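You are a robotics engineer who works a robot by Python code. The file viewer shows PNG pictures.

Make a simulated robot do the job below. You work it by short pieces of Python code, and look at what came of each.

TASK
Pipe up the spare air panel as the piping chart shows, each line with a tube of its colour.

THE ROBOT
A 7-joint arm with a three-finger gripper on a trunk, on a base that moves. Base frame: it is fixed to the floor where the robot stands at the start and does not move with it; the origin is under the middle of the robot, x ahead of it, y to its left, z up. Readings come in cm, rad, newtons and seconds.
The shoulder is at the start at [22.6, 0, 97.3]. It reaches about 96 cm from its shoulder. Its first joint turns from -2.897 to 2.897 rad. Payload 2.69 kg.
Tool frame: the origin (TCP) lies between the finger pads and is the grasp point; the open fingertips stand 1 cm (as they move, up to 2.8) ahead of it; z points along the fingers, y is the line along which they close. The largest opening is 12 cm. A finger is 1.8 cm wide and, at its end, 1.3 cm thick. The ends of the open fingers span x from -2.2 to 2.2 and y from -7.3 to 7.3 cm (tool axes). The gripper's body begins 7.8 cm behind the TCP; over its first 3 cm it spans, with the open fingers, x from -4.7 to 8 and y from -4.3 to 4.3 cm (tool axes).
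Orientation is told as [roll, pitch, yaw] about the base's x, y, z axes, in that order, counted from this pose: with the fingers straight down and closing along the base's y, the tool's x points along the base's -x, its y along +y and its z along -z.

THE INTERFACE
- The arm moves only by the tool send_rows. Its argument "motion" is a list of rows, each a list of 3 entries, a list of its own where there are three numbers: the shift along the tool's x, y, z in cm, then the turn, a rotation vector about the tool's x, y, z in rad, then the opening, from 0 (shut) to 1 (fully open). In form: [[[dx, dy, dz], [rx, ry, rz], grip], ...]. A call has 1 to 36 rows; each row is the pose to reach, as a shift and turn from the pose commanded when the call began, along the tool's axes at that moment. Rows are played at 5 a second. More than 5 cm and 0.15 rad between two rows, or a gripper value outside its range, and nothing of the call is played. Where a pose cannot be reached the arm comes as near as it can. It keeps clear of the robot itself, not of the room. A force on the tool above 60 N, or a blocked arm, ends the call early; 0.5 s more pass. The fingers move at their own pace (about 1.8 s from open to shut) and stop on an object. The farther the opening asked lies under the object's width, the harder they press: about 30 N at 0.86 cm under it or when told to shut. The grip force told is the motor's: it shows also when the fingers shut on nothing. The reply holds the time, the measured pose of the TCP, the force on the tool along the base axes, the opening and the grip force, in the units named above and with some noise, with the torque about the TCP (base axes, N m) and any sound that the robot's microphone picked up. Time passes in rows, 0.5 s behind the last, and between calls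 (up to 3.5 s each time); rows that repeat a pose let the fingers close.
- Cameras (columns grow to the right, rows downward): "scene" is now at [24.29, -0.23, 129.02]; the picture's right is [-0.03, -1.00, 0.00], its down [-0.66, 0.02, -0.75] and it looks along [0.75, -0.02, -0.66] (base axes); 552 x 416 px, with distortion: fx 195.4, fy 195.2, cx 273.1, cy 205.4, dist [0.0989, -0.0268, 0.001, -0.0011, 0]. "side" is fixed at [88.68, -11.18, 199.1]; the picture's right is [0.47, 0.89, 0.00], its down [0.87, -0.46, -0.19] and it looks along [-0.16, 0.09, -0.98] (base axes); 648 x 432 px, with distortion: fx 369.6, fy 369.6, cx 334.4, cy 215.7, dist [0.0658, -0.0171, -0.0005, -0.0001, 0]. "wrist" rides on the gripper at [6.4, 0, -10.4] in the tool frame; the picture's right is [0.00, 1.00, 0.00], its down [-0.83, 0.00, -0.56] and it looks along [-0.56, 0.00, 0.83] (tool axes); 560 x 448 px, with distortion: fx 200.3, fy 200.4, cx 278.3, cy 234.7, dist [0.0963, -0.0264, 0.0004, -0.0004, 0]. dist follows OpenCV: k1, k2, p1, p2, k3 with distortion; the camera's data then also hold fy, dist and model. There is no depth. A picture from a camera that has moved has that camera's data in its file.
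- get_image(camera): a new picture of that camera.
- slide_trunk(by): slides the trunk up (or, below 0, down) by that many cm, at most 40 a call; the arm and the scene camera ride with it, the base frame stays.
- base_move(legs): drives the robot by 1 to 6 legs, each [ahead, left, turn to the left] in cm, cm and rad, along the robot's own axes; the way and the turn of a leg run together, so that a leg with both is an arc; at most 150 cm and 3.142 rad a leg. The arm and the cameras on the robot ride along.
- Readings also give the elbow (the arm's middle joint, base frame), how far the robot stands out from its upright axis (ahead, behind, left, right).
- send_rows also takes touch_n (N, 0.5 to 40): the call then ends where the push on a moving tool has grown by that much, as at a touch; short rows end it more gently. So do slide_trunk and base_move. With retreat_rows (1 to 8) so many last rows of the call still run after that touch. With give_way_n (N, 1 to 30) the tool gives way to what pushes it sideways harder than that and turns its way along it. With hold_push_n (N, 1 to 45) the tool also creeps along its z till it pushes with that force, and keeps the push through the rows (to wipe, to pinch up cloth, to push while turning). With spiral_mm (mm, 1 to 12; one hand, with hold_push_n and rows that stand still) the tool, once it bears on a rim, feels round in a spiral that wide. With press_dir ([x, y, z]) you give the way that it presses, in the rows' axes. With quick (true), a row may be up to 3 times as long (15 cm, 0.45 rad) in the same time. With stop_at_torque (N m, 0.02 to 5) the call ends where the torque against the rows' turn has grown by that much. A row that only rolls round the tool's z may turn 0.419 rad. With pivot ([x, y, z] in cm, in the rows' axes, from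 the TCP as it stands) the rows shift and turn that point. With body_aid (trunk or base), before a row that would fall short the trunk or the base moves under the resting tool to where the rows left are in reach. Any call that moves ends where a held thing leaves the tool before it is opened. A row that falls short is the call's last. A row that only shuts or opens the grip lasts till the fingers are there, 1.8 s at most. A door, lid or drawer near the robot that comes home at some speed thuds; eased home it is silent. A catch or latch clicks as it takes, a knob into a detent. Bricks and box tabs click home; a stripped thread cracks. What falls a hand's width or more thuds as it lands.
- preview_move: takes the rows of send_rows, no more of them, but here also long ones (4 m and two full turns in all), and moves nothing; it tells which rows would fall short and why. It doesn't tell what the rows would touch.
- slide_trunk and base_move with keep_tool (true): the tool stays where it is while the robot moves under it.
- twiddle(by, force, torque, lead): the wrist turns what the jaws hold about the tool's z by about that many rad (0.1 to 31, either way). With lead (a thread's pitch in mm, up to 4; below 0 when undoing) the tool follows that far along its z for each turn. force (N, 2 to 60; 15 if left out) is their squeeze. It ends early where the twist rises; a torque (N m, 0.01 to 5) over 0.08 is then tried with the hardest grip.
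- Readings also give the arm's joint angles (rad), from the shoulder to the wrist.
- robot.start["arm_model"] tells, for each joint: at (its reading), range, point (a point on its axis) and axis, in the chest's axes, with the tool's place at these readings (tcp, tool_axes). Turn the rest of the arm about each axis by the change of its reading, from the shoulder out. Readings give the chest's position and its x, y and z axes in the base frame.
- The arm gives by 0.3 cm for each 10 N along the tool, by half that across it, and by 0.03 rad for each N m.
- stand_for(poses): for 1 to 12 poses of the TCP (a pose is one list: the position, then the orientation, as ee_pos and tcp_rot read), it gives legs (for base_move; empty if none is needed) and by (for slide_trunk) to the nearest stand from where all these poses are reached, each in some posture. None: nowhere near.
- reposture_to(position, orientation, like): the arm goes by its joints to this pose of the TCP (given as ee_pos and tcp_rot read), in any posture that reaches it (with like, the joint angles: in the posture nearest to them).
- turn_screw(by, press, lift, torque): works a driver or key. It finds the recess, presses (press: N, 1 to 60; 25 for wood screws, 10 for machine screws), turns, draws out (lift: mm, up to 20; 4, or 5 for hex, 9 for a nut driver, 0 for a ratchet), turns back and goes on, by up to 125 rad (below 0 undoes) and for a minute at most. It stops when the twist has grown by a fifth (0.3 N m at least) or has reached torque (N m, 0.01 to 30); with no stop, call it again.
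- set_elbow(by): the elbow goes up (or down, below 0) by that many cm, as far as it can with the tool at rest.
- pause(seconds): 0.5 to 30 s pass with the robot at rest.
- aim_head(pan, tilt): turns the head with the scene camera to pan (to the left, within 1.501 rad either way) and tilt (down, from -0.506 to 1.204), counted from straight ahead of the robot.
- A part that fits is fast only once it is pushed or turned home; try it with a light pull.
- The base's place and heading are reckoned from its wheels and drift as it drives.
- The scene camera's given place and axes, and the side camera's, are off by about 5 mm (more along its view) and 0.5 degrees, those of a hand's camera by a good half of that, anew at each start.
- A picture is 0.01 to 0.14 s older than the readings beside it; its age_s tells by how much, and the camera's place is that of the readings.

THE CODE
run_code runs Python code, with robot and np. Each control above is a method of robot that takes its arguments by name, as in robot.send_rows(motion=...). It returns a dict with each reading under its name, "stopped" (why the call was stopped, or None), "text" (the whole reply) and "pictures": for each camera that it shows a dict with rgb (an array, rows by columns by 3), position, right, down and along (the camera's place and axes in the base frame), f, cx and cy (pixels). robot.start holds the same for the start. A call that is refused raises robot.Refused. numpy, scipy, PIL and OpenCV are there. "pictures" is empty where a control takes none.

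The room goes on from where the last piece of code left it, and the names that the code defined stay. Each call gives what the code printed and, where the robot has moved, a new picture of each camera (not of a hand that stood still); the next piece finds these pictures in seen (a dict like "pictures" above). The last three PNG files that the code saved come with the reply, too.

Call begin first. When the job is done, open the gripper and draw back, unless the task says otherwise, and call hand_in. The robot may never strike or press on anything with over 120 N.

Request:
begin()

```text
The code runs in /workdir/runs/start0.
time: 0.0
ee_pos: [50.43, -20.41, 110.87]
tcp_rot: [0.0, 0.001, -0.001]
ft_force: [-0.4, -0.2, 0.3]
torque: [0.01, -0.01, -0.01]
opening: 12.02
grasp_force: 0.2
joint angles: [-0.471, 2.089, 0.897, 1.784, 0.848, 2.011, 1.477]
elbow: [50.84, 11.37, 117.18]
trunk travel left (down, up): [-55.0, 6.3]
robot x, y, heading: [0.06, -0.5, -0.003]
stands out: [58.5, 30.6, 30.6, 30.6]
chest position: [12.52, 0.03, 97.24]
chest axes: [[1.0, 0.0, 0.0], [0.0, 1.0, 0.0], [0.0, 0.0, 1.0]]
head pan, tilt: [-0.026, 0.717]
at 0 s; pictures: scene, wrist, side
```

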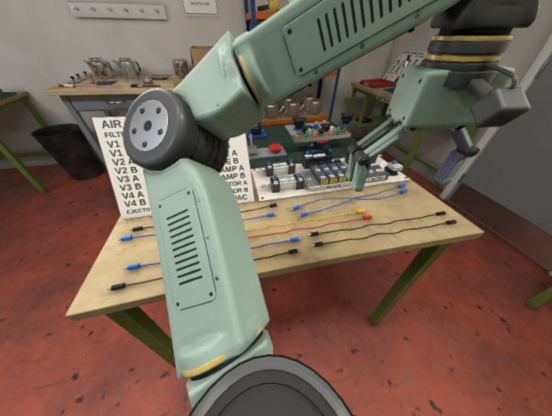

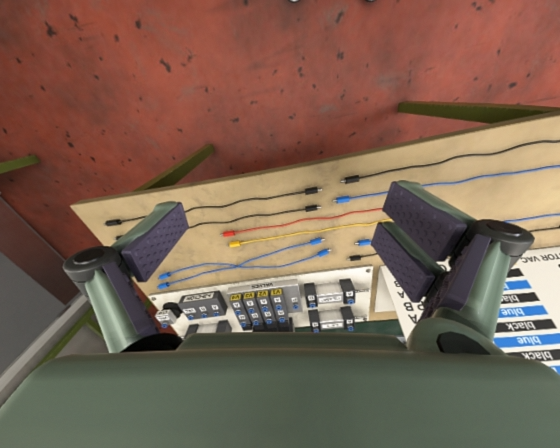

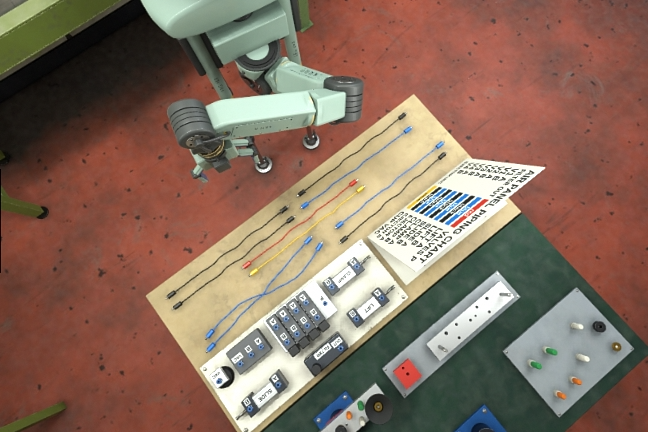

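```python
import cv2, numpy as np
from PIL import Image
s=robot.start
for k,v in s.items():
    if k not in('pictures','text'): print(k,v)
for c,p in s['pictures'].items():
    print(c,{k:v for k,v in p.items() if k!='rgb'})
def up(img,name,f=3,box=None):
    if box is not None: img=img[box[1]:box[3],box[0]:box[2]]
    Image.fromarray(cv2.resize(img,None,fx=f,fy=f,interpolation=cv2.INTER_CUBIC)).save(name)
up(s['pictures']['side']['rgb'],'a.png',3,(130,80,560,432))
```

```text
stopped None
time 0.0
ee_pos [50.43, -20.41, 110.87]
tcp_rot [0.0, 0.001, -0.001]
ft_force [-0.4, -0.2, 0.3]
torque [0.01, -0.01, -0.01]
opening 12.02
grasp_force 0.2
joint angles [-0.471, 2.089, 0.897, 1.784, 0.848, 2.011, 1.477]
elbow [50.84, 11.37, 117.18]
trunk travel left (down, up) [-55.0, 6.3]
robot x, y, heading [0.06, -0.5, -0.003]
stands out [58.5, 30.6, 30.6, 30.6]
chest position [12.52, 0.03, 97.24]
chest axes [[1.0, 0.0, 0.0], [0.0, 1.0, 0.0], [0.0, 0.0, 1.0]]
head pan, tilt [-0.026, 0.717]
arm_model {'at': [-0.47159, 2.08881, 0.89675, 1.78338, 0.84788, 2.00992, 1.47672], 'range': [[-2.86234, 2.86234], [-1.15192, 2.16421], [-2.56563, 2.56563], [0.03491, 2.56563], [-2.86234, 2.86234], [-2.00713, 2.00713], [-3.00197, 3.00197]], 'point': [[10.0, 0.0, 10.0], [10.0, 0.0, 0.0], [18.36, 4.26, 5.35], [38.14, 11.26, 19.74], [39.89, 1.62, 26.75], [37.79, -20.43, 37.17], [37.79, -20.44, 30.17]], 'axis': [[0.0, 0.0, -1.0], [0.4543, -0.8908, 0.0], [0.774, 0.3947, 0.4951], [0.6282, -0.3803, -0.6788], [-0.0855, -0.9009, 0.4256], [0.9955, -0.0946, -0.0003], [-0.0003, -0.0004, -1.0]], 'slides': [False, False, False, False, False, False, False], 'tcp': [37.79, -20.44, 13.63], 'tool_axes': [[-1.0, 0.0007, 0.0003], [0.0007, 1.0, -0.0004], [-0.0003, -0.0004, -1.0]]}
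scene {'position': array([ 24.29,  -0.23, 129.02]), 'right': array([-0.0268, -0.9996,  0.    ]), 'down': array([-0.6577,  0.0177, -0.7531]), 'along': array([ 0.7528, -0.0202, -0.6579]), 'f': 195.4, 'cx': 273.1, 'cy': 205.4, 'fy': 195.2, 'dist': array([ 0.0989, -0.0268,  0.001 , -0.0011,  0.    ]), 'model': 'radial', 'age_s': 0.046}
wrist {'position': array([ 44.08, -20.31, 121.42]), 'right': array([-4.8e-03,  1.0e+00, -3.0e-04]), 'down': array([0.8315, 0.0042, 0.5556]), 'along': array([ 0.5556,  0.0024, -0.8315]), 'f': 200.3, 'cx': 278.3, 'cy': 234.7, 'fy': 200.4, 'dist': array([ 0.0963, -0.0264,  0.0004, -0.0004,  0.    ]), 'model': 'radial', 'age_s': 0.024}
side {'position': array([ 88.68, -11.18, 199.1 ]), 'right': array([0.465 , 0.8853, 0.    ]), 'down': array([ 0.87  , -0.457 , -0.1853]), 'along': array([-0.164 ,  0.0861, -0.9827]), 'f': 369.6, 'cx': 334.4, 'cy': 215.7, 'fy': 369.6, 'dist': array([ 0.0658, -0.0171, -0.0005, -0.0001,  0.    ]), 'model': 'radial', 'age_s': 0.086}
at 0 s; pictures: a.png
```

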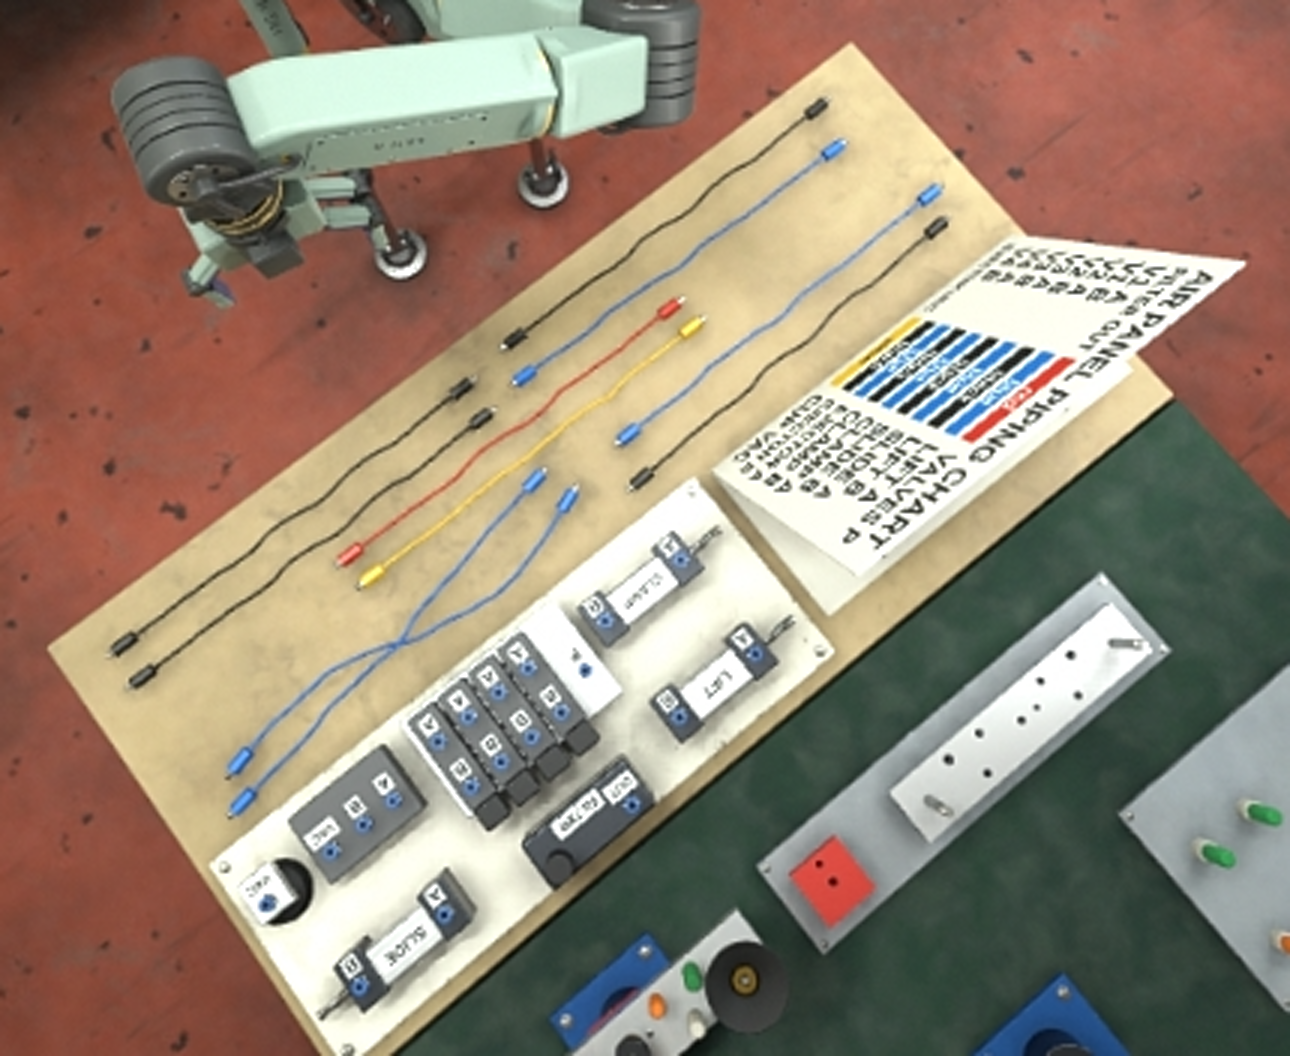

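```python
from scipy.spatial.transform import Rotation as Rot
def K_(p): return np.array([[p['f'],0,p['cx']],[0,p.get('fy',p['f']),p['cy']],[0,0,1.]])
def Rc(p): return np.array([p['right'],p['down'],p['along']],float)
def ray(p,uv):
    xy=cv2.undistortPointsIter(np.array([[uv]],float),K_(p),np.array(p['dist'],float),None,None,(3,50,1e-9))[0,0]
    d=Rc(p).T@np.array([xy[0],xy[1],1.]); return d/np.linalg.norm(d)
def onz(p,uv,z):
    d=ray(p,uv); o=np.array(p['position'],float); return o+d*(z-o[2])/d[2]
def proj(p,P):
    P=np.atleast_2d(np.array(P,float)); Q=(P-p['position'])@Rc(p).T
    return cv2.projectPoints(Q,np.zeros(3),np.zeros(3),K_(p),np.array(p['dist'],float))[0][:,0]
def tri(obs):
    A=np.zeros((3,3));b=np.zeros(3)
    for p,uv in obs:
        d=ray(p,uv);M=np.eye(3)-np.outer(d,d);A+=M;b+=M@p['position']
    X=np.linalg.solve(A,b)
    return X,[np.round(proj(p,X)[0]-uv,1).tolist() for p,uv in obs]
P0=s['pictures']
sd,sc,wr=P0['side'],P0['scene'],P0['wrist']
for n,a,b,c in [('corner L',(414,94),(66,316),None),('corner R',(146,296),(484,232),(72,203)),('red',(246,265),(367,217),(229,234)),('blk',(402,116),(118,287),None),('blue',(210,347),(403,187),(165,286))]:
    o=[(sd,a),(sc,b)]+([(wr,c)] if c else [])
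    print(n,tri(o))
up(sc['rgb'],'a.png',3,(50,90,500,330))
up(wr['rgb'],'b.png',3,(60,130,560,380))
```

```text
corner L (array([44.0798448 , 43.13588603, 81.46728184]), [[0.4, -0.7], [1.8, -0.4]])
corner R (array([ 64.05492557, -63.57618903,  81.43128825]), [[-0.6, -0.9], [-2.8, 2.2], [-3.7, 3.7]])
red (array([ 70.20886021, -32.20445098,  82.74607467]), [[1.0, -0.8], [-0.7, 0.8], [-2.6, 1.5]])
blk (array([49.42900542, 35.32367475, 82.38060231]), [[0.6, -0.8], [1.7, -0.2]])
blue (array([ 87.15240412, -51.91791213,  82.43703789]), [[0.7, -0.4], [-2.1, 0.1], [-3.7, 0.3]])
at 0 s; pictures: a.png, b.png
```

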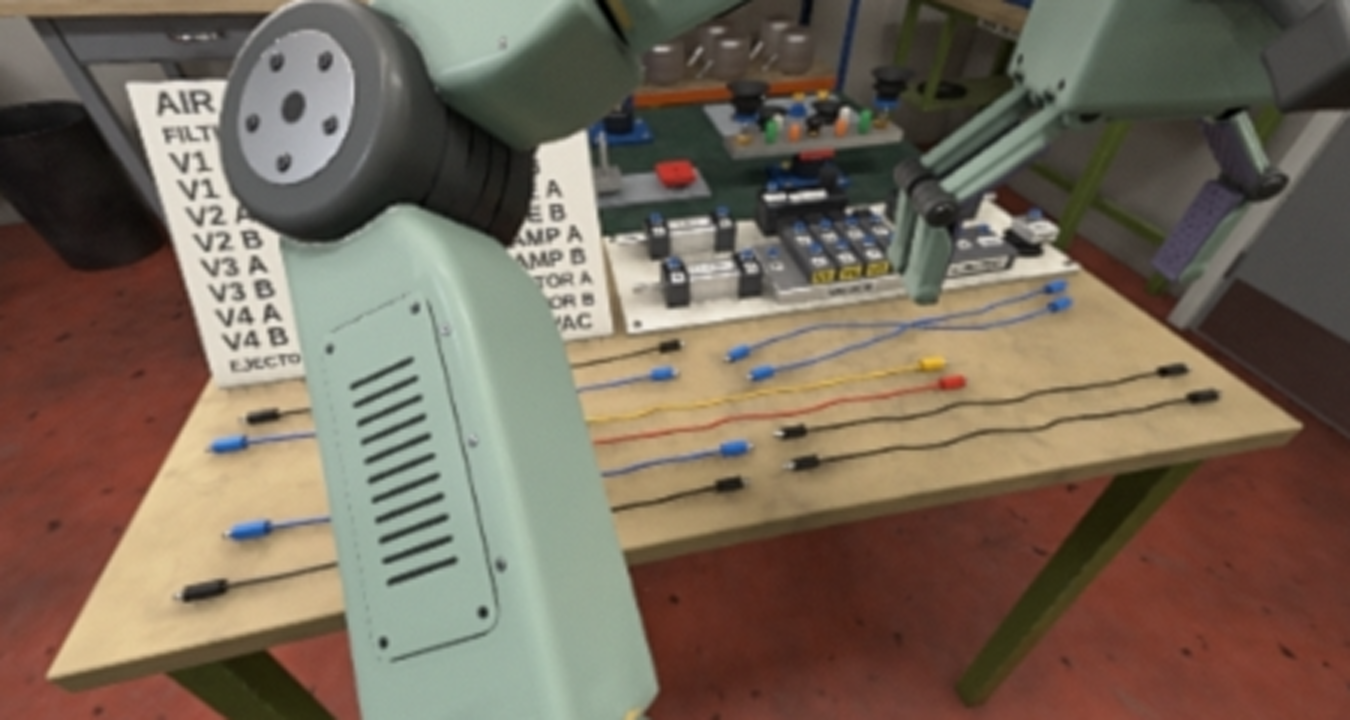

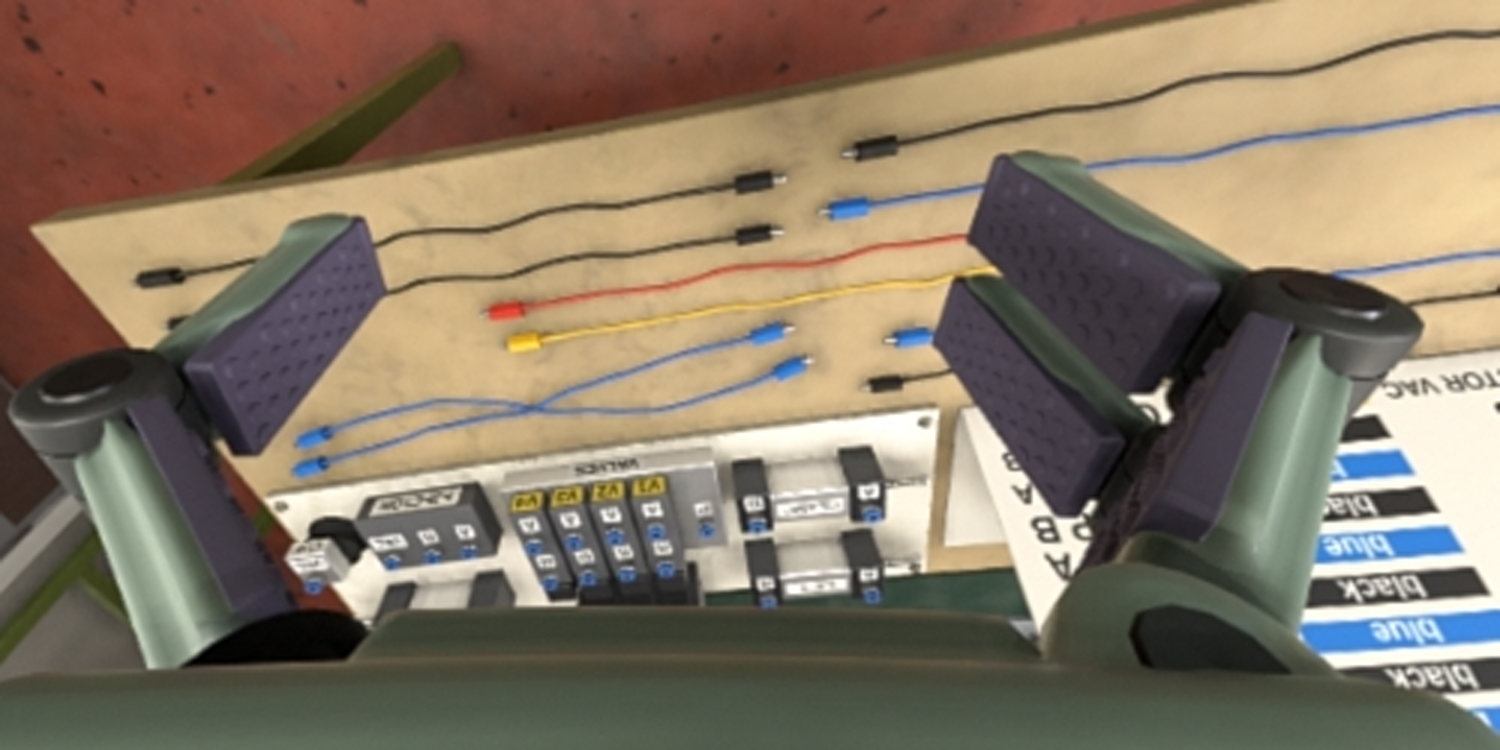

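```python
def s3(u,v): return (130+(u+.5)/3-.5,80+(v+.5)/3-.5)
for n,uv,z in [('panel FL',(697,478),82),('panel FR',(210,863),82),('panel BL',(835,652),82),('chart FR',(712,470),81.5),('chart BR',(832,612),81.5),('chart FL',(1015,237),81.5),('V1A',(528,667),86),('V4A',(438,741),86),('V1B',(561,711),86),('V4B',(471,786),86),('P',(585,670),85),('slideB',(360,987),86),('slideA',(445,914),86),('vac',(267,903),86),('liftA',(755,652),86),('tbl',(1172,397),81.5)]:
    print(n,np.round(onz(sd,s3(*uv),z),1))
print(tri([(sd,s3(1245,263)),(sc,(92,117))]))
R0=np.diag([-1.,1,-1])
def rpy2R(r): return Rot.from_euler('xyz',r).as_matrix()@R0
def R2rpy(R): return Rot.from_matrix(R@R0.T).as_euler('xyz')
class S: pass
st=S(); st.r=s; st.p=np.array(s['ee_pos']); st.R=rpy2R(s['tcp_rot']); st.g=1.0
def sync(r):
    st.r=r; st.p=np.array(r['ee_pos']); st.R=rpy2R(r['tcp_rot'])
def brief(r):
    print('t',r['time'],'pos',r['ee_pos'],'rot',r['tcp_rot'],'F',r['ft_force'],'T',r['torque'],'open',r['opening'],'gf',r['grasp_force'],'stop',r['stopped'])
print(robot.get_image(camera='scene').keys())
print(robot.stand_for(poses=[[[105,-45,95],[0,0,0]],[[50,35,90],[0,0,0]]]))
```

```text
panel FL [79.9  3.3 82. ]
panel FR [ 90.9 -57.2  82. ]
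panel BL [102.2   7.3  82. ]
chart FR [79.9  5.2 81.5]
chart BR [98.7  9.1 81.5]
chart FL [72.6 47.1 81.5]
V1A [ 88.9 -21.   86. ]
V4A [ 91.1 -31.9  86. ]
V1B [ 94.2 -20.   86. ]
V4B [ 96.3 -30.9  86. ]
P [ 91.9 -16.2  85. ]
slideB [107.3 -47.6  86. ]
slideA [105.4 -38.   86. ]
vac [ 96.6 -52.3  86. ]
liftA [98.1 -0.4 86. ]
tbl [95.6 52.3 81.5]
(array([ 87.04229125,  49.26925281, 108.78549637]), [[0.8, -1.0], [1.4, 0.4]])
dict_keys(['stopped', 'text', 'taken', 'pictures'])
Traceback (most recent call last):
  File "code3", line 16, in <module>
    print(robot.stand_for(poses=[[[105,-45,95],[0,0,0]],[[50,35,90],[0,0,0]]]))
          ~~~~~~~~~~~~~~~^^^^^^^^^^^^^^^^^^^^^^^^^^^^^^^^^^^^^^^^^^^^^^^^^^^^^
Refused: a pose must be a list of 6 entries
at 0 s; pictures: none, as the robot has not moved
```

```python
th=0.18
U=np.array([np.cos(th),np.sin(th),0]);V=np.array([-np.sin(th),np.cos(th),0]);Z=np.array([0,0,1.])
r=robot.base_move(legs=[[0,0,0.183],[8,-32,0]]); sync(r); print(r['text'])
```

```text
time: 3.8
ee_pos: [66.45, -40.2, 110.91]
tcp_rot: [0.001, -0.001, 0.181]
ft_force: [1.1, 0.4, 0.4]
torque: [0.02, 0.01, 0.03]
opening: 12.02
grasp_force: 0.0
joint angles: [-0.471, 2.089, 0.897, 1.784, 0.848, 2.011, 1.477]
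elbow: [60.99, -8.99, 117.21]
trunk travel left (down, up): [-55.0, 6.3]
robot x, y, heading: [12.85, -29.26, 0.182]
stands out: [58.5, 30.6, 30.6, 30.6]
chest position: [25.55, -27.02, 97.33]
chest axes: [[0.9833, 0.1821, 0.0002], [-0.1821, 0.9833, -0.0004], [-0.0003, 0.0004, 1.0]]
head pan, tilt: [-0.026, 0.717]
at 4 s; pictures: scene, wrist, side
```

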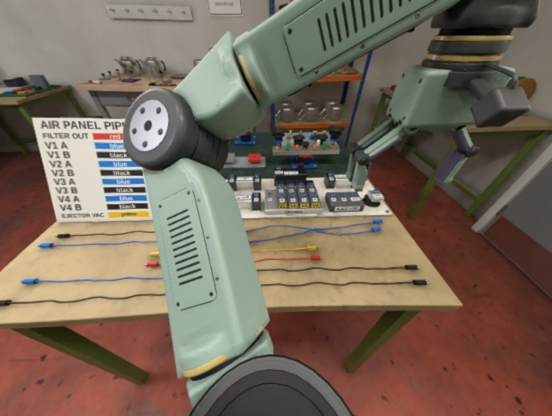

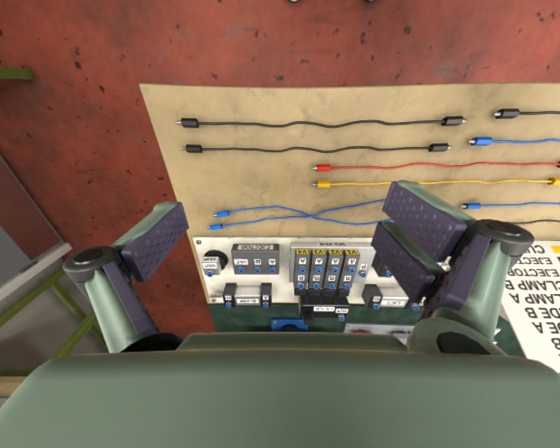

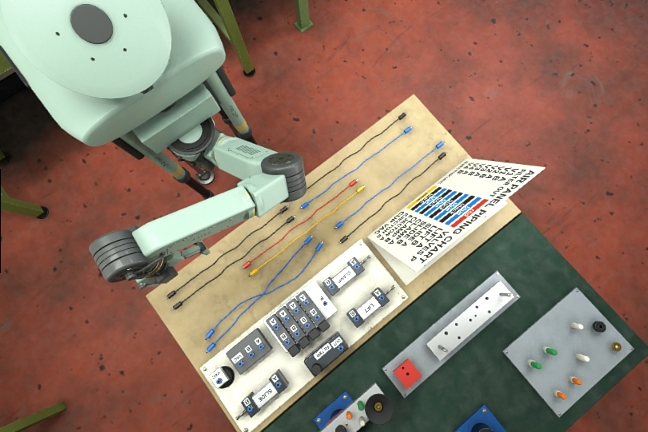

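```python
RT=Rot.from_euler('z',th).as_matrix()   # table->base
def T2B(p): return RT@np.array(p,float)
def B2T(p): return RT.T@np.array(p,float)
def ori(roll=0,pitch=0,yaw=0): return RT@rpy2R([roll,pitch,yaw])
def rows_for(wps,step=4.5,rstep=0.135):
    p0,Ra=st.p.copy(),st.R.copy(); rows=[]; pp,RR,gg=p0,Ra,st.g
    for (p,R,g) in wps:
        rv=Rot.from_matrix(RR.T@R).as_rotvec()
        n=max(1,int(np.ceil(max(np.linalg.norm(p-pp)/step,np.linalg.norm(rv)/rstep))))
        for i in range(1,n+1):
            pi=pp+(p-pp)*i/n; Ri=RR@Rot.from_rotvec(rv*i/n).as_matrix()
            rows.append((pi,Ri,g))
        pp,RR,gg=p,R,g
    return rows
def enc(rows):
    return [[(st.R.T@(p-st.p)).tolist(),Rot.from_matrix(st.R.T@R).as_rotvec().tolist(),float(g)] for p,R,g in rows]
def play(rows,verbose=True,**kw):
    r=None
    while rows:
        n=min(36,len(rows))
        # keep total turn per call under 2.8 rad
        tot=0;RR=st.R
        for i in range(n):
            tot+=np.linalg.norm(Rot.from_matrix(RR.T@rows[i][1]).as_rotvec());RR=rows[i][1]
            if tot>2.8: n=i;break
        ch,rows=rows[:n],rows[n:]
        r=robot.send_rows(motion=enc(ch),**kw); st.r=r; st.g=ch[-1][2]
        err=np.linalg.norm(np.array(r['ee_pos'])-ch[-1][0])
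        if r['stopped'] or err>1.0 or kw.get('hold_push_n') or kw.get('give_way_n'):
            sync(r)
            if not kw: print('!! stop/short',r['stopped'],round(err,2),r['text'][:600])
            break
        st.p,st.R=ch[-1][0].copy(),ch[-1][1].copy()
    if verbose: tb(r)
    return r
def tb(r):
    R=RT.T@rpy2R(r['tcp_rot'])
    print('t',r['time'],'posT',np.round(B2T(r['ee_pos']),2),'rpyT',np.round(R2rpy(R),3),'FT',np.round(B2T(r['ft_force']),1),'open',r['opening'],'gf',r['grasp_force'],'stop',r['stopped'])
def mv(pT=None,R=None,g=None,step=4.5,rstep=0.135,**kw):
    p=st.p if pT is None else T2B(pT)
    return play(rows_for([(p,st.R if R is None else R,st.g if g is None else g)],step,rstep),**kw)
def prev(wps):
    rows=[(T2B(p),R,st.g) for p,R in wps]
    return robot.preview_move(motion=enc(rows))['text']
def pic(c='wrist'): return robot.get_image(camera=c)['pictures'][c]
print(B2T(st.p))
print(prev([([85,-50,105],ori())]))
r=mv([85,-50,105],ori())
print(r['text'])
```

```text
[ 58.17942453 -51.4470316  110.91      ]
every row is in reach
t 5.7 posT [ 84.93 -49.92 104.94] rpyT [0.001 0.005 0.001] FT [-1.7  0.7 -0.3] open 12.02 gf 0.1 stop None
time: 5.7
ee_pos: [92.5, -33.91, 104.94]
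tcp_rot: [0.001, 0.005, 0.181]
ft_force: [-1.8, 0.4, -0.3]
torque: [0.03, 0.01, 0.02]
opening: 12.02
grasp_force: 0.1
joint angles: [-0.248, 1.976, 1.279, 1.058, 1.326, 2.012, 2.217]
elbow: [66.47, -14.58, 112.16]
joints allow a turn about the tool's z of: [0.698, -5.236]
trunk travel left (down, up): [-55.0, 6.3]
robot x, y, heading: [12.87, -29.29, 0.182]
stands out: [82.3, 30.6, 30.6, 30.6]
chest position: [25.56, -27.07, 97.3]
chest axes: [[0.9833, 0.1819, 0.0002], [-0.1819, 0.9833, -0.0001], [-0.0003, 0.0, 1.0]]
head pan, tilt: [-0.026, 0.717]
at 6 s; pictures: scene, wrist, side
```

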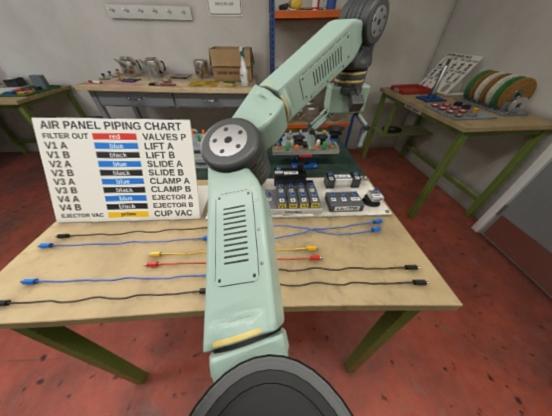

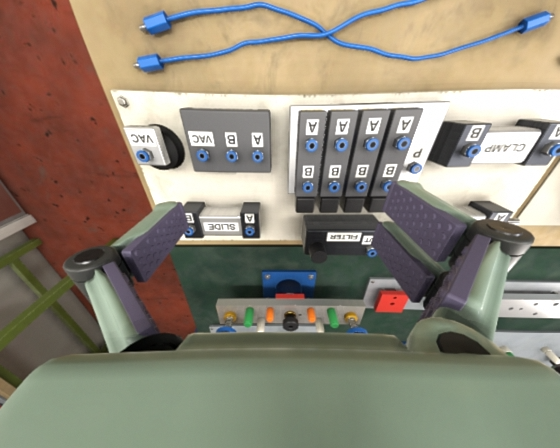

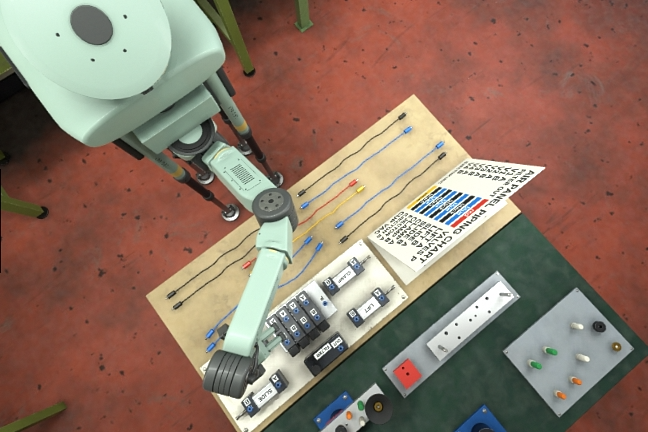

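```python
up(seen['scene']['rgb'],'a.png',6,(25,110,210,230))
up(seen['wrist']['rgb'],'b.png',3,(90,0,560,280))
views=[seen['wrist']]
```

```text
at 6 s; pictures: a.png, b.png
```

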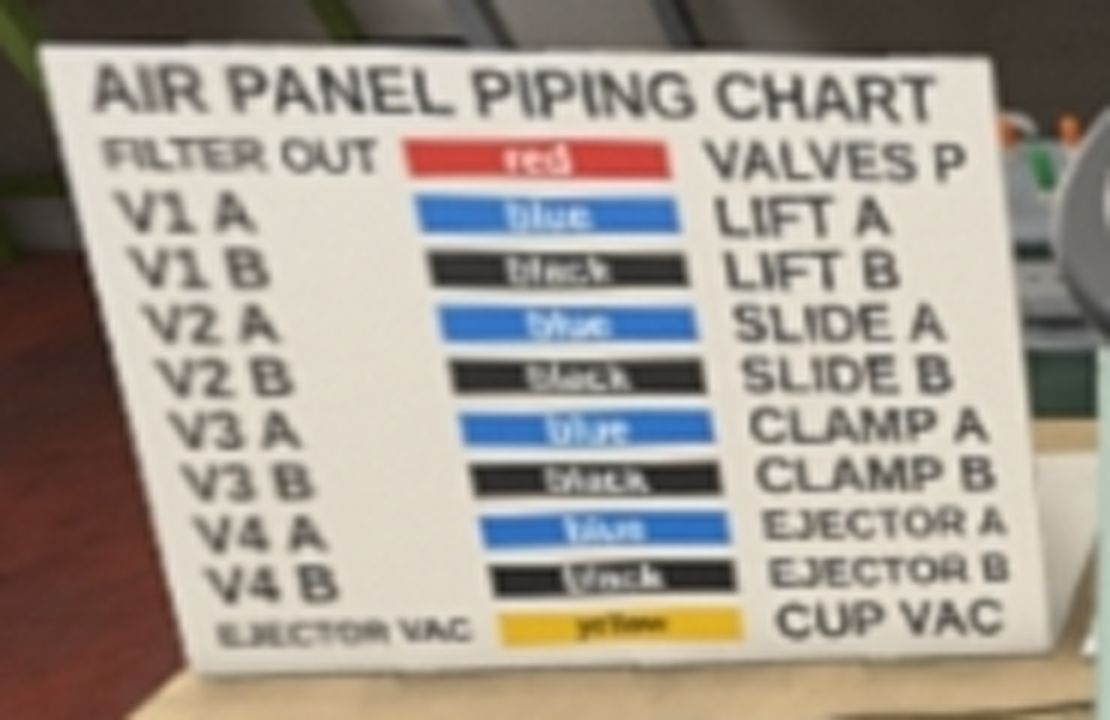

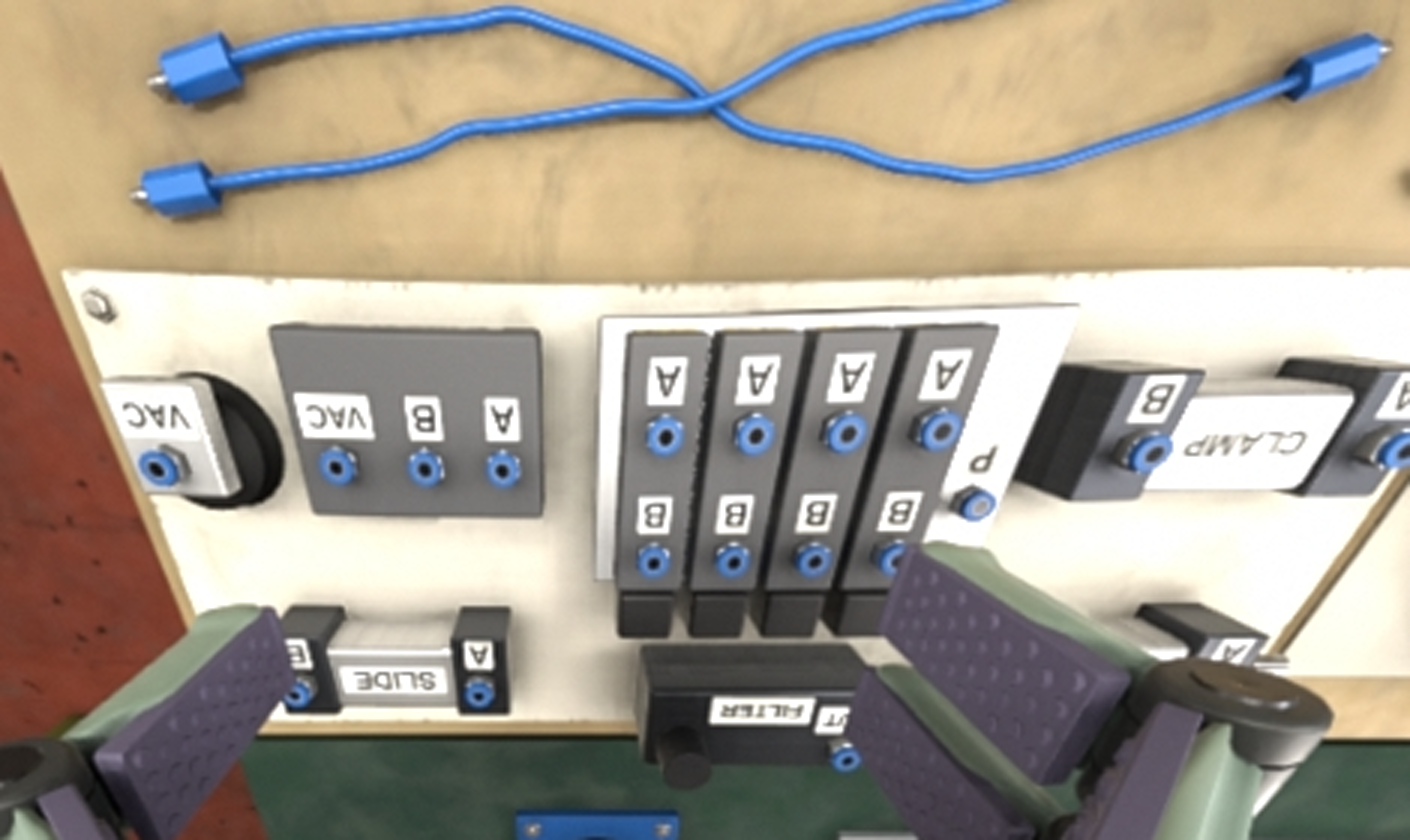

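```python
views=[(seen['wrist'],st.r)]
def view(pT,R,g=None,**kw):
    r=mv(pT,R,g,**kw); 
    r=robot.pause(seconds=0.5); p=pic(); views.append((p,r)); return p
a=view([88,-60,97],ori())
b=view([88,-43,97],ori())
c=view([88,-27,97],ori())
for n,p in zip('abc',(a,b,c)): up(p['rgb'],n+'.png',2.5,(0,0,560,340))
```

```text
t 6.7 posT [ 87.93 -60.08  97.04] rpyT [0.003 0.003 0.001] FT [ 0.5 -0.3  0.2] open 12.02 gf 0.1 stop None
t 8.4 posT [ 87.91 -43.07  97.05] rpyT [-0.004 -0.002  0.001] FT [ 0.7 -0.4  0.7] open 12.02 gf 0.1 stop None
t 10.1 posT [ 88.13 -27.04  97.02] rpyT [-0.004  0.     0.002] FT [0.1 0.8 0.5] open 12.02 gf 0.0 stop None
at 11 s; pictures: scene, wrist, side, a.png, b.png, c.png
```

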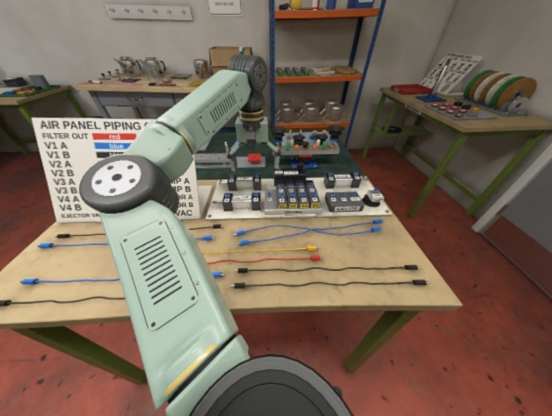

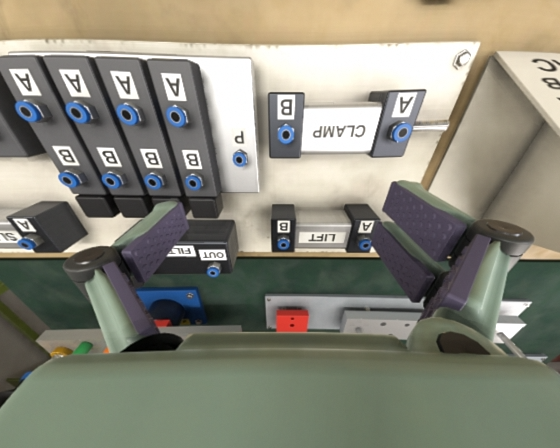

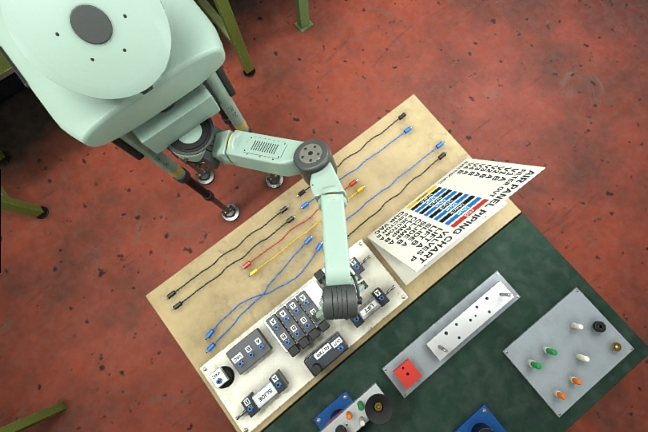

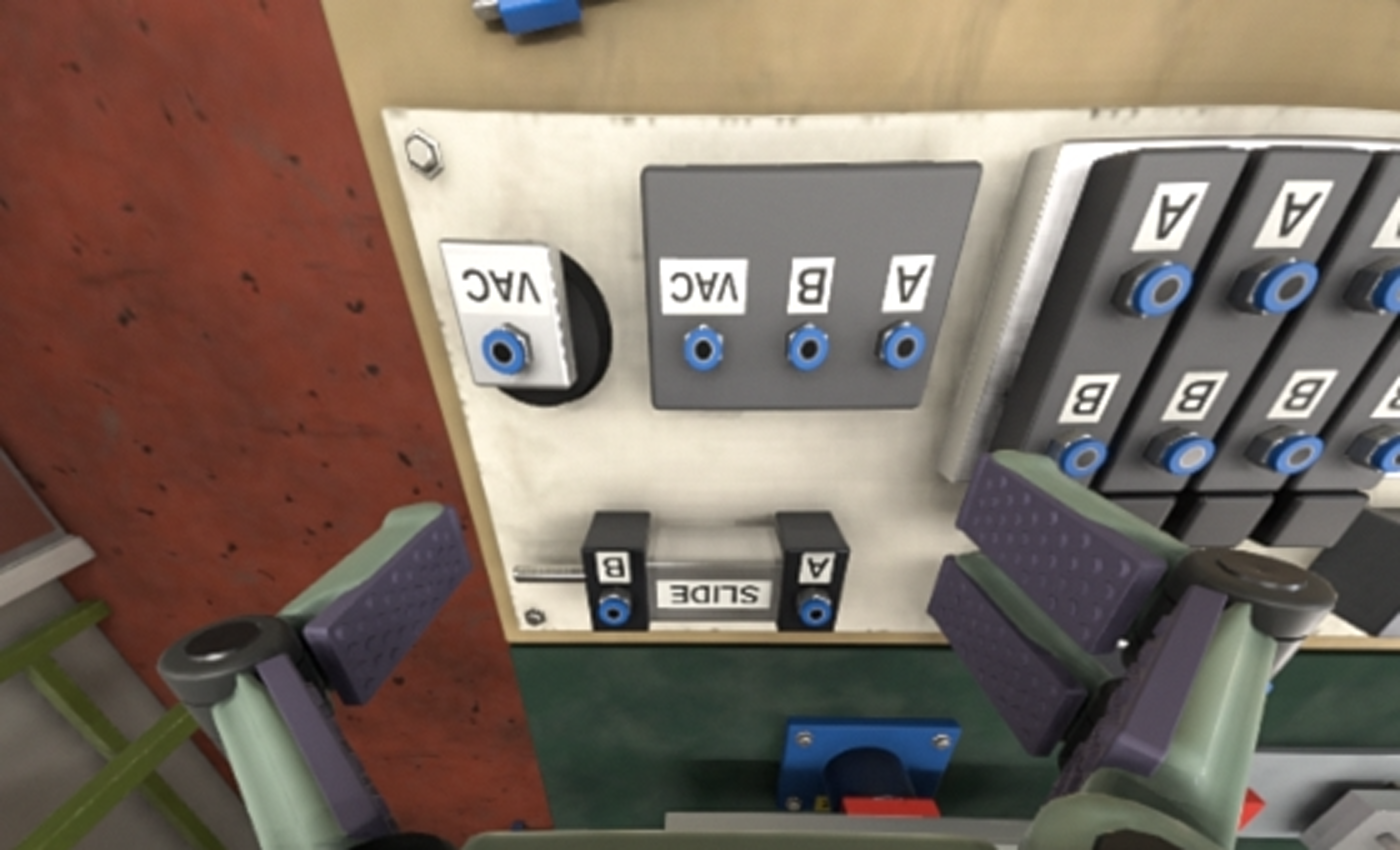

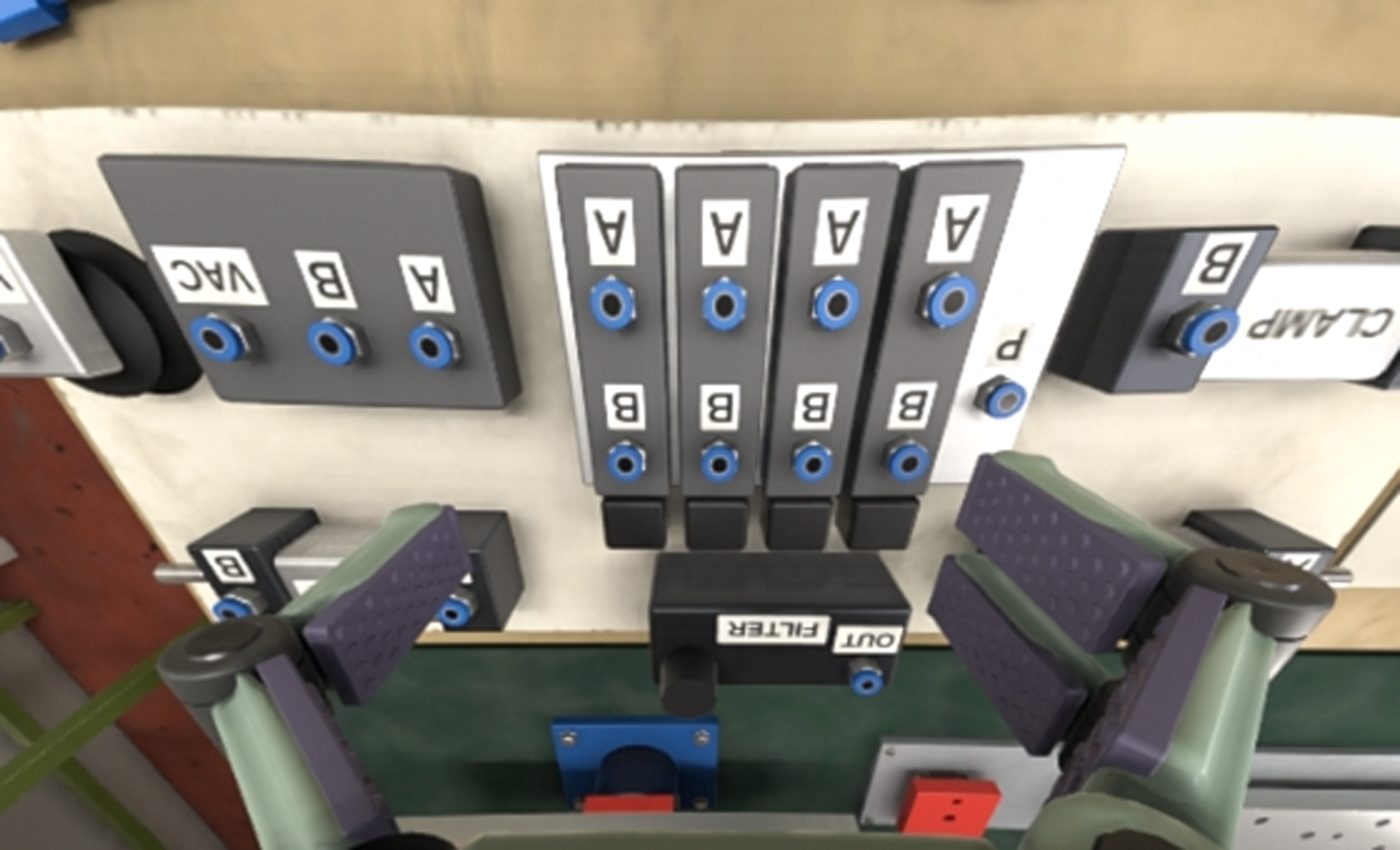

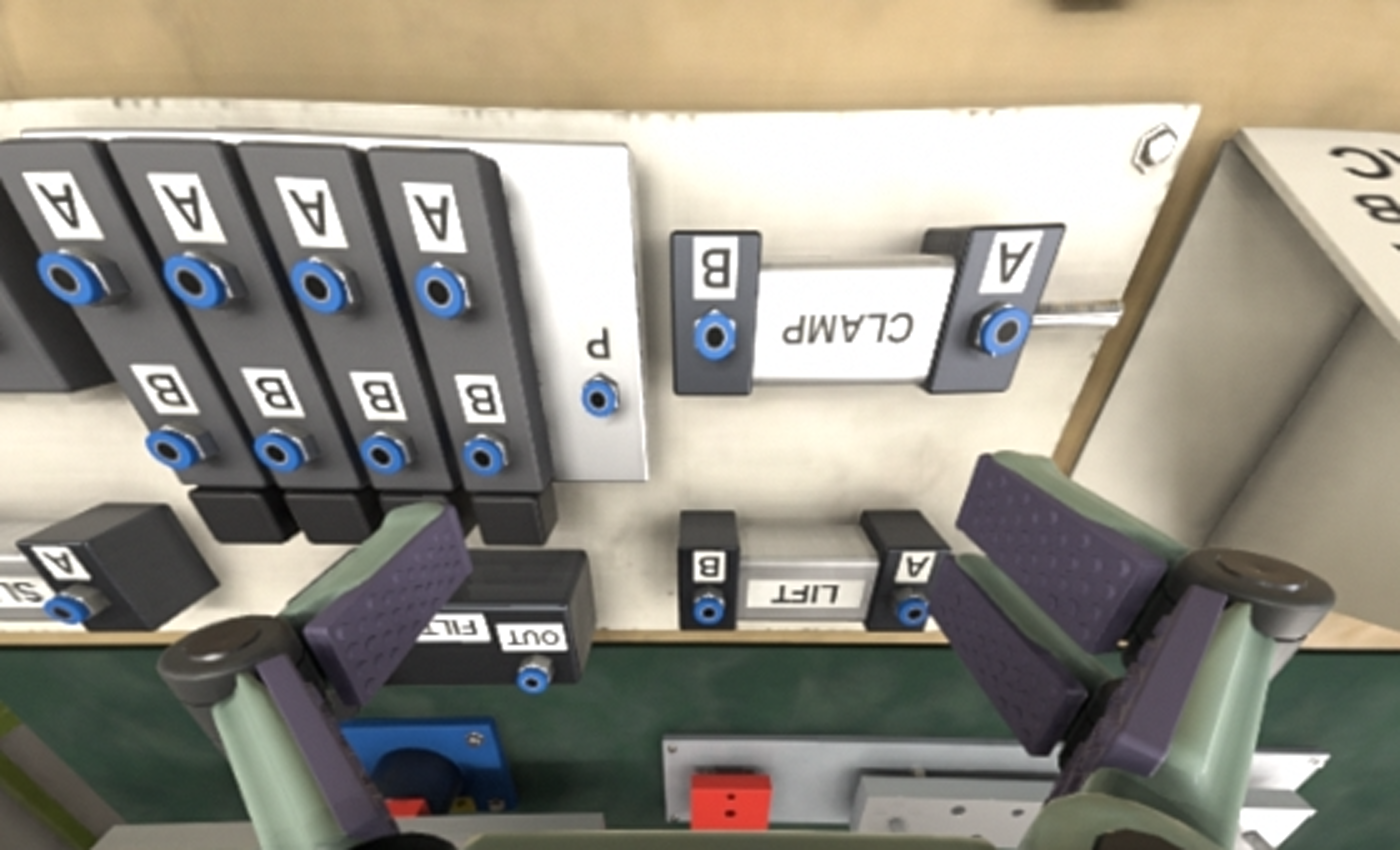

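```python
from scipy import ndimage as ndi
def rings(p,F=4):
    im=cv2.resize(p['rgb'],None,fx=F,fy=F,interpolation=cv2.INTER_CUBIC).astype(float)
    bl=(im[...,2]-im[...,0])/(im.sum(-1)/3+30)
    m=bl>0.45
    fill=ndi.binary_fill_holes(m); holes=fill&~m
    lab,n=ndi.label(holes); out=[]
    for i,sl in enumerate(ndi.find_objects(lab)):
        yy,xx=np.nonzero(lab[sl]==i+1)
        if len(yy)<5*F*F or len(yy)>900*F*F: continue
        out.append(((xx.mean()+sl[1].start+.5)/F-.5,(yy.mean()+sl[0].start+.5)/F-.5,len(yy)/F/F))
    return np.array(out)
def q(u,v,f=2.5): return ((u+.5)/f-.5,(v+.5)/f-.5)
man={'CUP':[(1,503,352)],'EV':[(1,703,349),(2,213,340)],'EB':[(1,808,349),(2,331,342)],'EA':[(1,903,346),(2,432,346)],
'SB':[(1,613,612)],'SA':[(1,815,612),(3,64,608)],'V4A':[(1,1167,290),(2,611,303),(3,66,280)],'V3A':[(1,1293,287),(2,724,303),(3,192,282)],
'V2A':[(2,836,303),(3,318,286)],'V1A':[(2,951,300),(3,440,291)],'V4B':[(1,1084,457),(2,625,464),(3,168,449)],'V3B':[(2,719,464),(3,278,453)],'V2B':[(2,813,464),(3,382,454)],'V1B':[(2,908,461),(3,483,456)],
'P':[(2,1004,398),(3,598,398)],'CB':[(2,1214,329),(3,715,338)],'CA':[(3,1006,331)],'LB':[(3,708,610)],'LA':[(3,913,611)],'OUT':[(2,866,683),(3,533,682)]}
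FIT={}
for k,o in man.items():
    ob=[(views[i][0],q(u,v)) for i,u,v in o]
    if k=='CUP': ob.append((views[0][0],(90+157/3,468/3)))
    if k=='SB': ob.append((views[0][0],(90+298/3,694/3)))
    if len(ob)>1:
        X,e=tri(ob); FIT[k]=X; print(k,np.round(B2T(X),2),e)
for k in('CA','LB','LA'):
    i,u,v=man[k][0]; FIT[k]=onz(views[i][0],q(u,v),FIT['CB'][2]); print(k,B2T(FIT[k]))
print(rings(views[2][0]))
for p,r in views:
    R=rpy2R(r['tcp_rot']); print(R.T@(p['position']-np.array(r['ee_pos'])), np.round(Rc(p)@R,4).tolist())
```

```text
CUP [ 84.95 -66.74  88.34] [[-0.0, -0.1], [0.0, 0.0]]
EV [ 84.92 -59.89  87.34] [[0.0, 0.5], [-0.2, -0.5]]
EB [ 84.9  -56.08  87.21] [[0.0, -0.1], [0.0, 0.1]]
EA [ 84.88 -52.68  87.14] [[-0.0, 0.3], [-0.0, -0.2]]
SB [ 96.3  -64.08  87.88] [[0.1, -0.3], [-0.1, 0.2]]
SA [ 95.87 -54.46  88.37] [[0.0, -0.3], [-0.0, 0.3]]
V4A [ 83.28 -45.87  88.88] [[-0.7, 0.6], [0.5, 0.5], [-1.1, -1.1]]
V3A [ 83.24 -42.26  88.88] [[-0.9, 0.4], [0.7, 0.6], [-1.1, -1.0]]
V2A [ 83.26 -38.73  88.68] [[-0.0, 0.4], [-0.1, -0.4]]
V1A [ 83.24 -35.12  88.64] [[-0.1, 0.4], [-0.1, -0.4]]
V4B [ 88.45 -45.88  88.8 ] [[-0.2, 0.5], [0.2, -0.2], [-0.2, -0.2]]
V3B [ 88.51 -42.29  88.72] [[0.0, 0.4], [-0.1, -0.4]]
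V2B [ 88.47 -38.68  88.72] [[0.0, 0.1], [0.0, -0.1]]
V1B [ 88.43 -35.1   88.64] [[-0.0, 0.4], [-0.0, -0.4]]
P [ 86.82 -31.01  86.24] [[-0.1, 0.6], [-0.0, -0.6]]
CB [ 84.32 -26.45  88.39] [[-0.5, 1.2], [0.0, -1.2]]
OUT [ 99.18 -34.84  89.63] [[0.0, 0.5], [0.0, -0.5]]
CA [ 84.31244509 -16.87884051  88.38738034]
LB [ 95.83206758 -26.45520668  88.38738034]
LA [ 95.79787692 -16.9318565   88.38738034]
[[381.17001029 120.35146605 121.5       ]
 [244.21666667 121.43378788 103.125     ]
 [334.70377304 121.45535714 108.5       ]
 [289.33570995 121.81659587 103.        ]
 [ 84.65360983 135.51593702  81.375     ]
 [130.92350746 137.09556385  75.375     ]
 [171.20395869 138.55034423  72.625     ]
 [363.625      185.30250258  60.5625    ]
 [249.77826209 185.45598988  55.5625    ]
 [324.99137427 185.57353801  53.4375    ]
 [287.1815442  185.77970723  54.4375    ]
 [179.87098624 245.25229358  27.25      ]
 [280.29101942 294.725       32.1875    ]
 [227.00283019 294.9490566   33.125     ]]
[  6.31090763   0.02734343 -10.32855252] [[0.0053, 1.0, 0.0028], [-0.8315, 0.006, -0.5555], [-0.5554, 0.0006, 0.8315]]
[  6.16990834  -0.05868985 -10.42990348] [[0.0044, 1.0, -0.0016], [-0.831, 0.0028, -0.5563], [-0.5563, 0.0039, 0.831]]
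[  6.32065568  -0.09148095 -10.45378128] [[0.0074, 1.0, 0.002], [-0.8304, 0.0072, -0.5572], [-0.5573, 0.0025, 0.8303]]
[  6.34927644  -0.02306519 -10.40365593] [[0.0053, 1.0, -0.0001], [-0.8303, 0.0043, -0.5573], [-0.5573, 0.003, 0.8303]]
at 11 s; pictures: none, as the robot has not moved
```

```python
def view(pT,R,g=None,n=3,**kw):
    r=mv(pT,R,g,**kw)
    return snap(n)
def snap(n=3,store=True):
    ps=[];rs=[]
    for i in range(n):
        r=robot.pause(seconds=0.5); rs.append(r); ps.append(pic())
    p=dict(ps[-1]); p['rgb']=np.mean([x['rgb'].astype(float) for x in ps],0).round().astype(np.uint8)
    p['position']=np.mean([x['position'] for x in ps],0)
    Rm=Rot.from_matrix([Rc(x) for x in ps]).mean().as_matrix(); p['right'],p['down'],p['along']=Rm
    p['ee']=np.mean([x['ee_pos'] for x in rs],0); p['eR']=Rot.from_matrix([rpy2R(x['tcp_rot']) for x in rs]).mean().as_matrix()
    p['cp'],p['cR']=st.p.copy(),st.R.copy(); p['q']=np.mean([x['joint angles'] for x in rs],0); p['open']=np.mean([x['opening'] for x in rs])
    if store: cal.append(p)
    return p
cal=[]
L=[([88,-30,97],ori()),([90,-42,97],ori()),([90,-58,97],ori()),([84,-45,99],ori(0,-0.5,0)),([88,-45,98],ori(0,-0.3,0.6)),([88,-45,98],ori(0,-0.3,-0.7)),([88,-45,98],ori(0,-0.3,-1.4))]
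print(prev(L))
for p,R in L: a=view(p,R); print(st.r['joint angles'])
```

```text
would fall short: row 7 (row 7: joint 7 at its end (1 is at the shoulder); short by 0.0 cm and 0.576 rad; another posture of the arm reaches the last pose; with body_aid the robot looks for a place from which the rows are in reach)
t 11.2 posT [ 88.05 -30.16  96.95] rpyT [0.002 0.001 0.003] FT [0.3 0.5 0.5] open 12.02 gf 0.1 stop None
[-0.682, 1.88, 1.344, 1.265, 1.333, 1.873, 2.487]
t 13.7 posT [ 90.03 -42.13  97.2 ] rpyT [0.001 0.004 0.002] FT [0.  0.  0.1] open 12.02 gf 0.0 stop None
[-0.398, 1.901, 1.4, 1.096, 1.344, 1.869, 2.381]
t 16.6 posT [ 90.04 -58.2   96.91] rpyT [-0.001 -0.001  0.004] FT [ 0.3 -0.2  0.5] open 12.02 gf 0.1 stop None
[0.028, 1.904, 1.487, 0.756, 1.395, 1.869, 2.318]
t 19.5 posT [ 84.05 -44.89  98.81] rpyT [-0.005 -0.504  0.001] FT [-0.1  0.1  0.4] open 12.02 gf 0.1 stop None
[-0.677, 1.922, 1.246, 1.822, 1.616, 1.595, 1.953]
t 22.4 posT [ 87.87 -45.16  98.01] rpyT [ 0.002 -0.298  0.6  ] FT [ 0.9 -0.2  0.4] open 12.02 gf 0.1 stop None
[-0.428, 1.965, 1.412, 1.4, 1.504, 1.794, 1.567]
t 26.2 posT [ 87.97 -45.01  97.93] rpyT [-0.002 -0.304 -0.704] FT [-0.3 -0.1  0.4] open 12.02 gf 0.0 stop None
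[-0.583, 1.808, 1.22, 1.48, 1.429, 1.639, 2.887]
t 28.4 posT [ 87.99 -45.07  97.94] rpyT [-0.001 -0.303 -0.822] FT [-0.6  0.3 -0.2] open 12.02 gf 0.1 stop None
[-0.56, 1.742, 1.154, 1.464, 1.473, 1.696, 3.009]
at 30 s; pictures: scene, wrist, side
```

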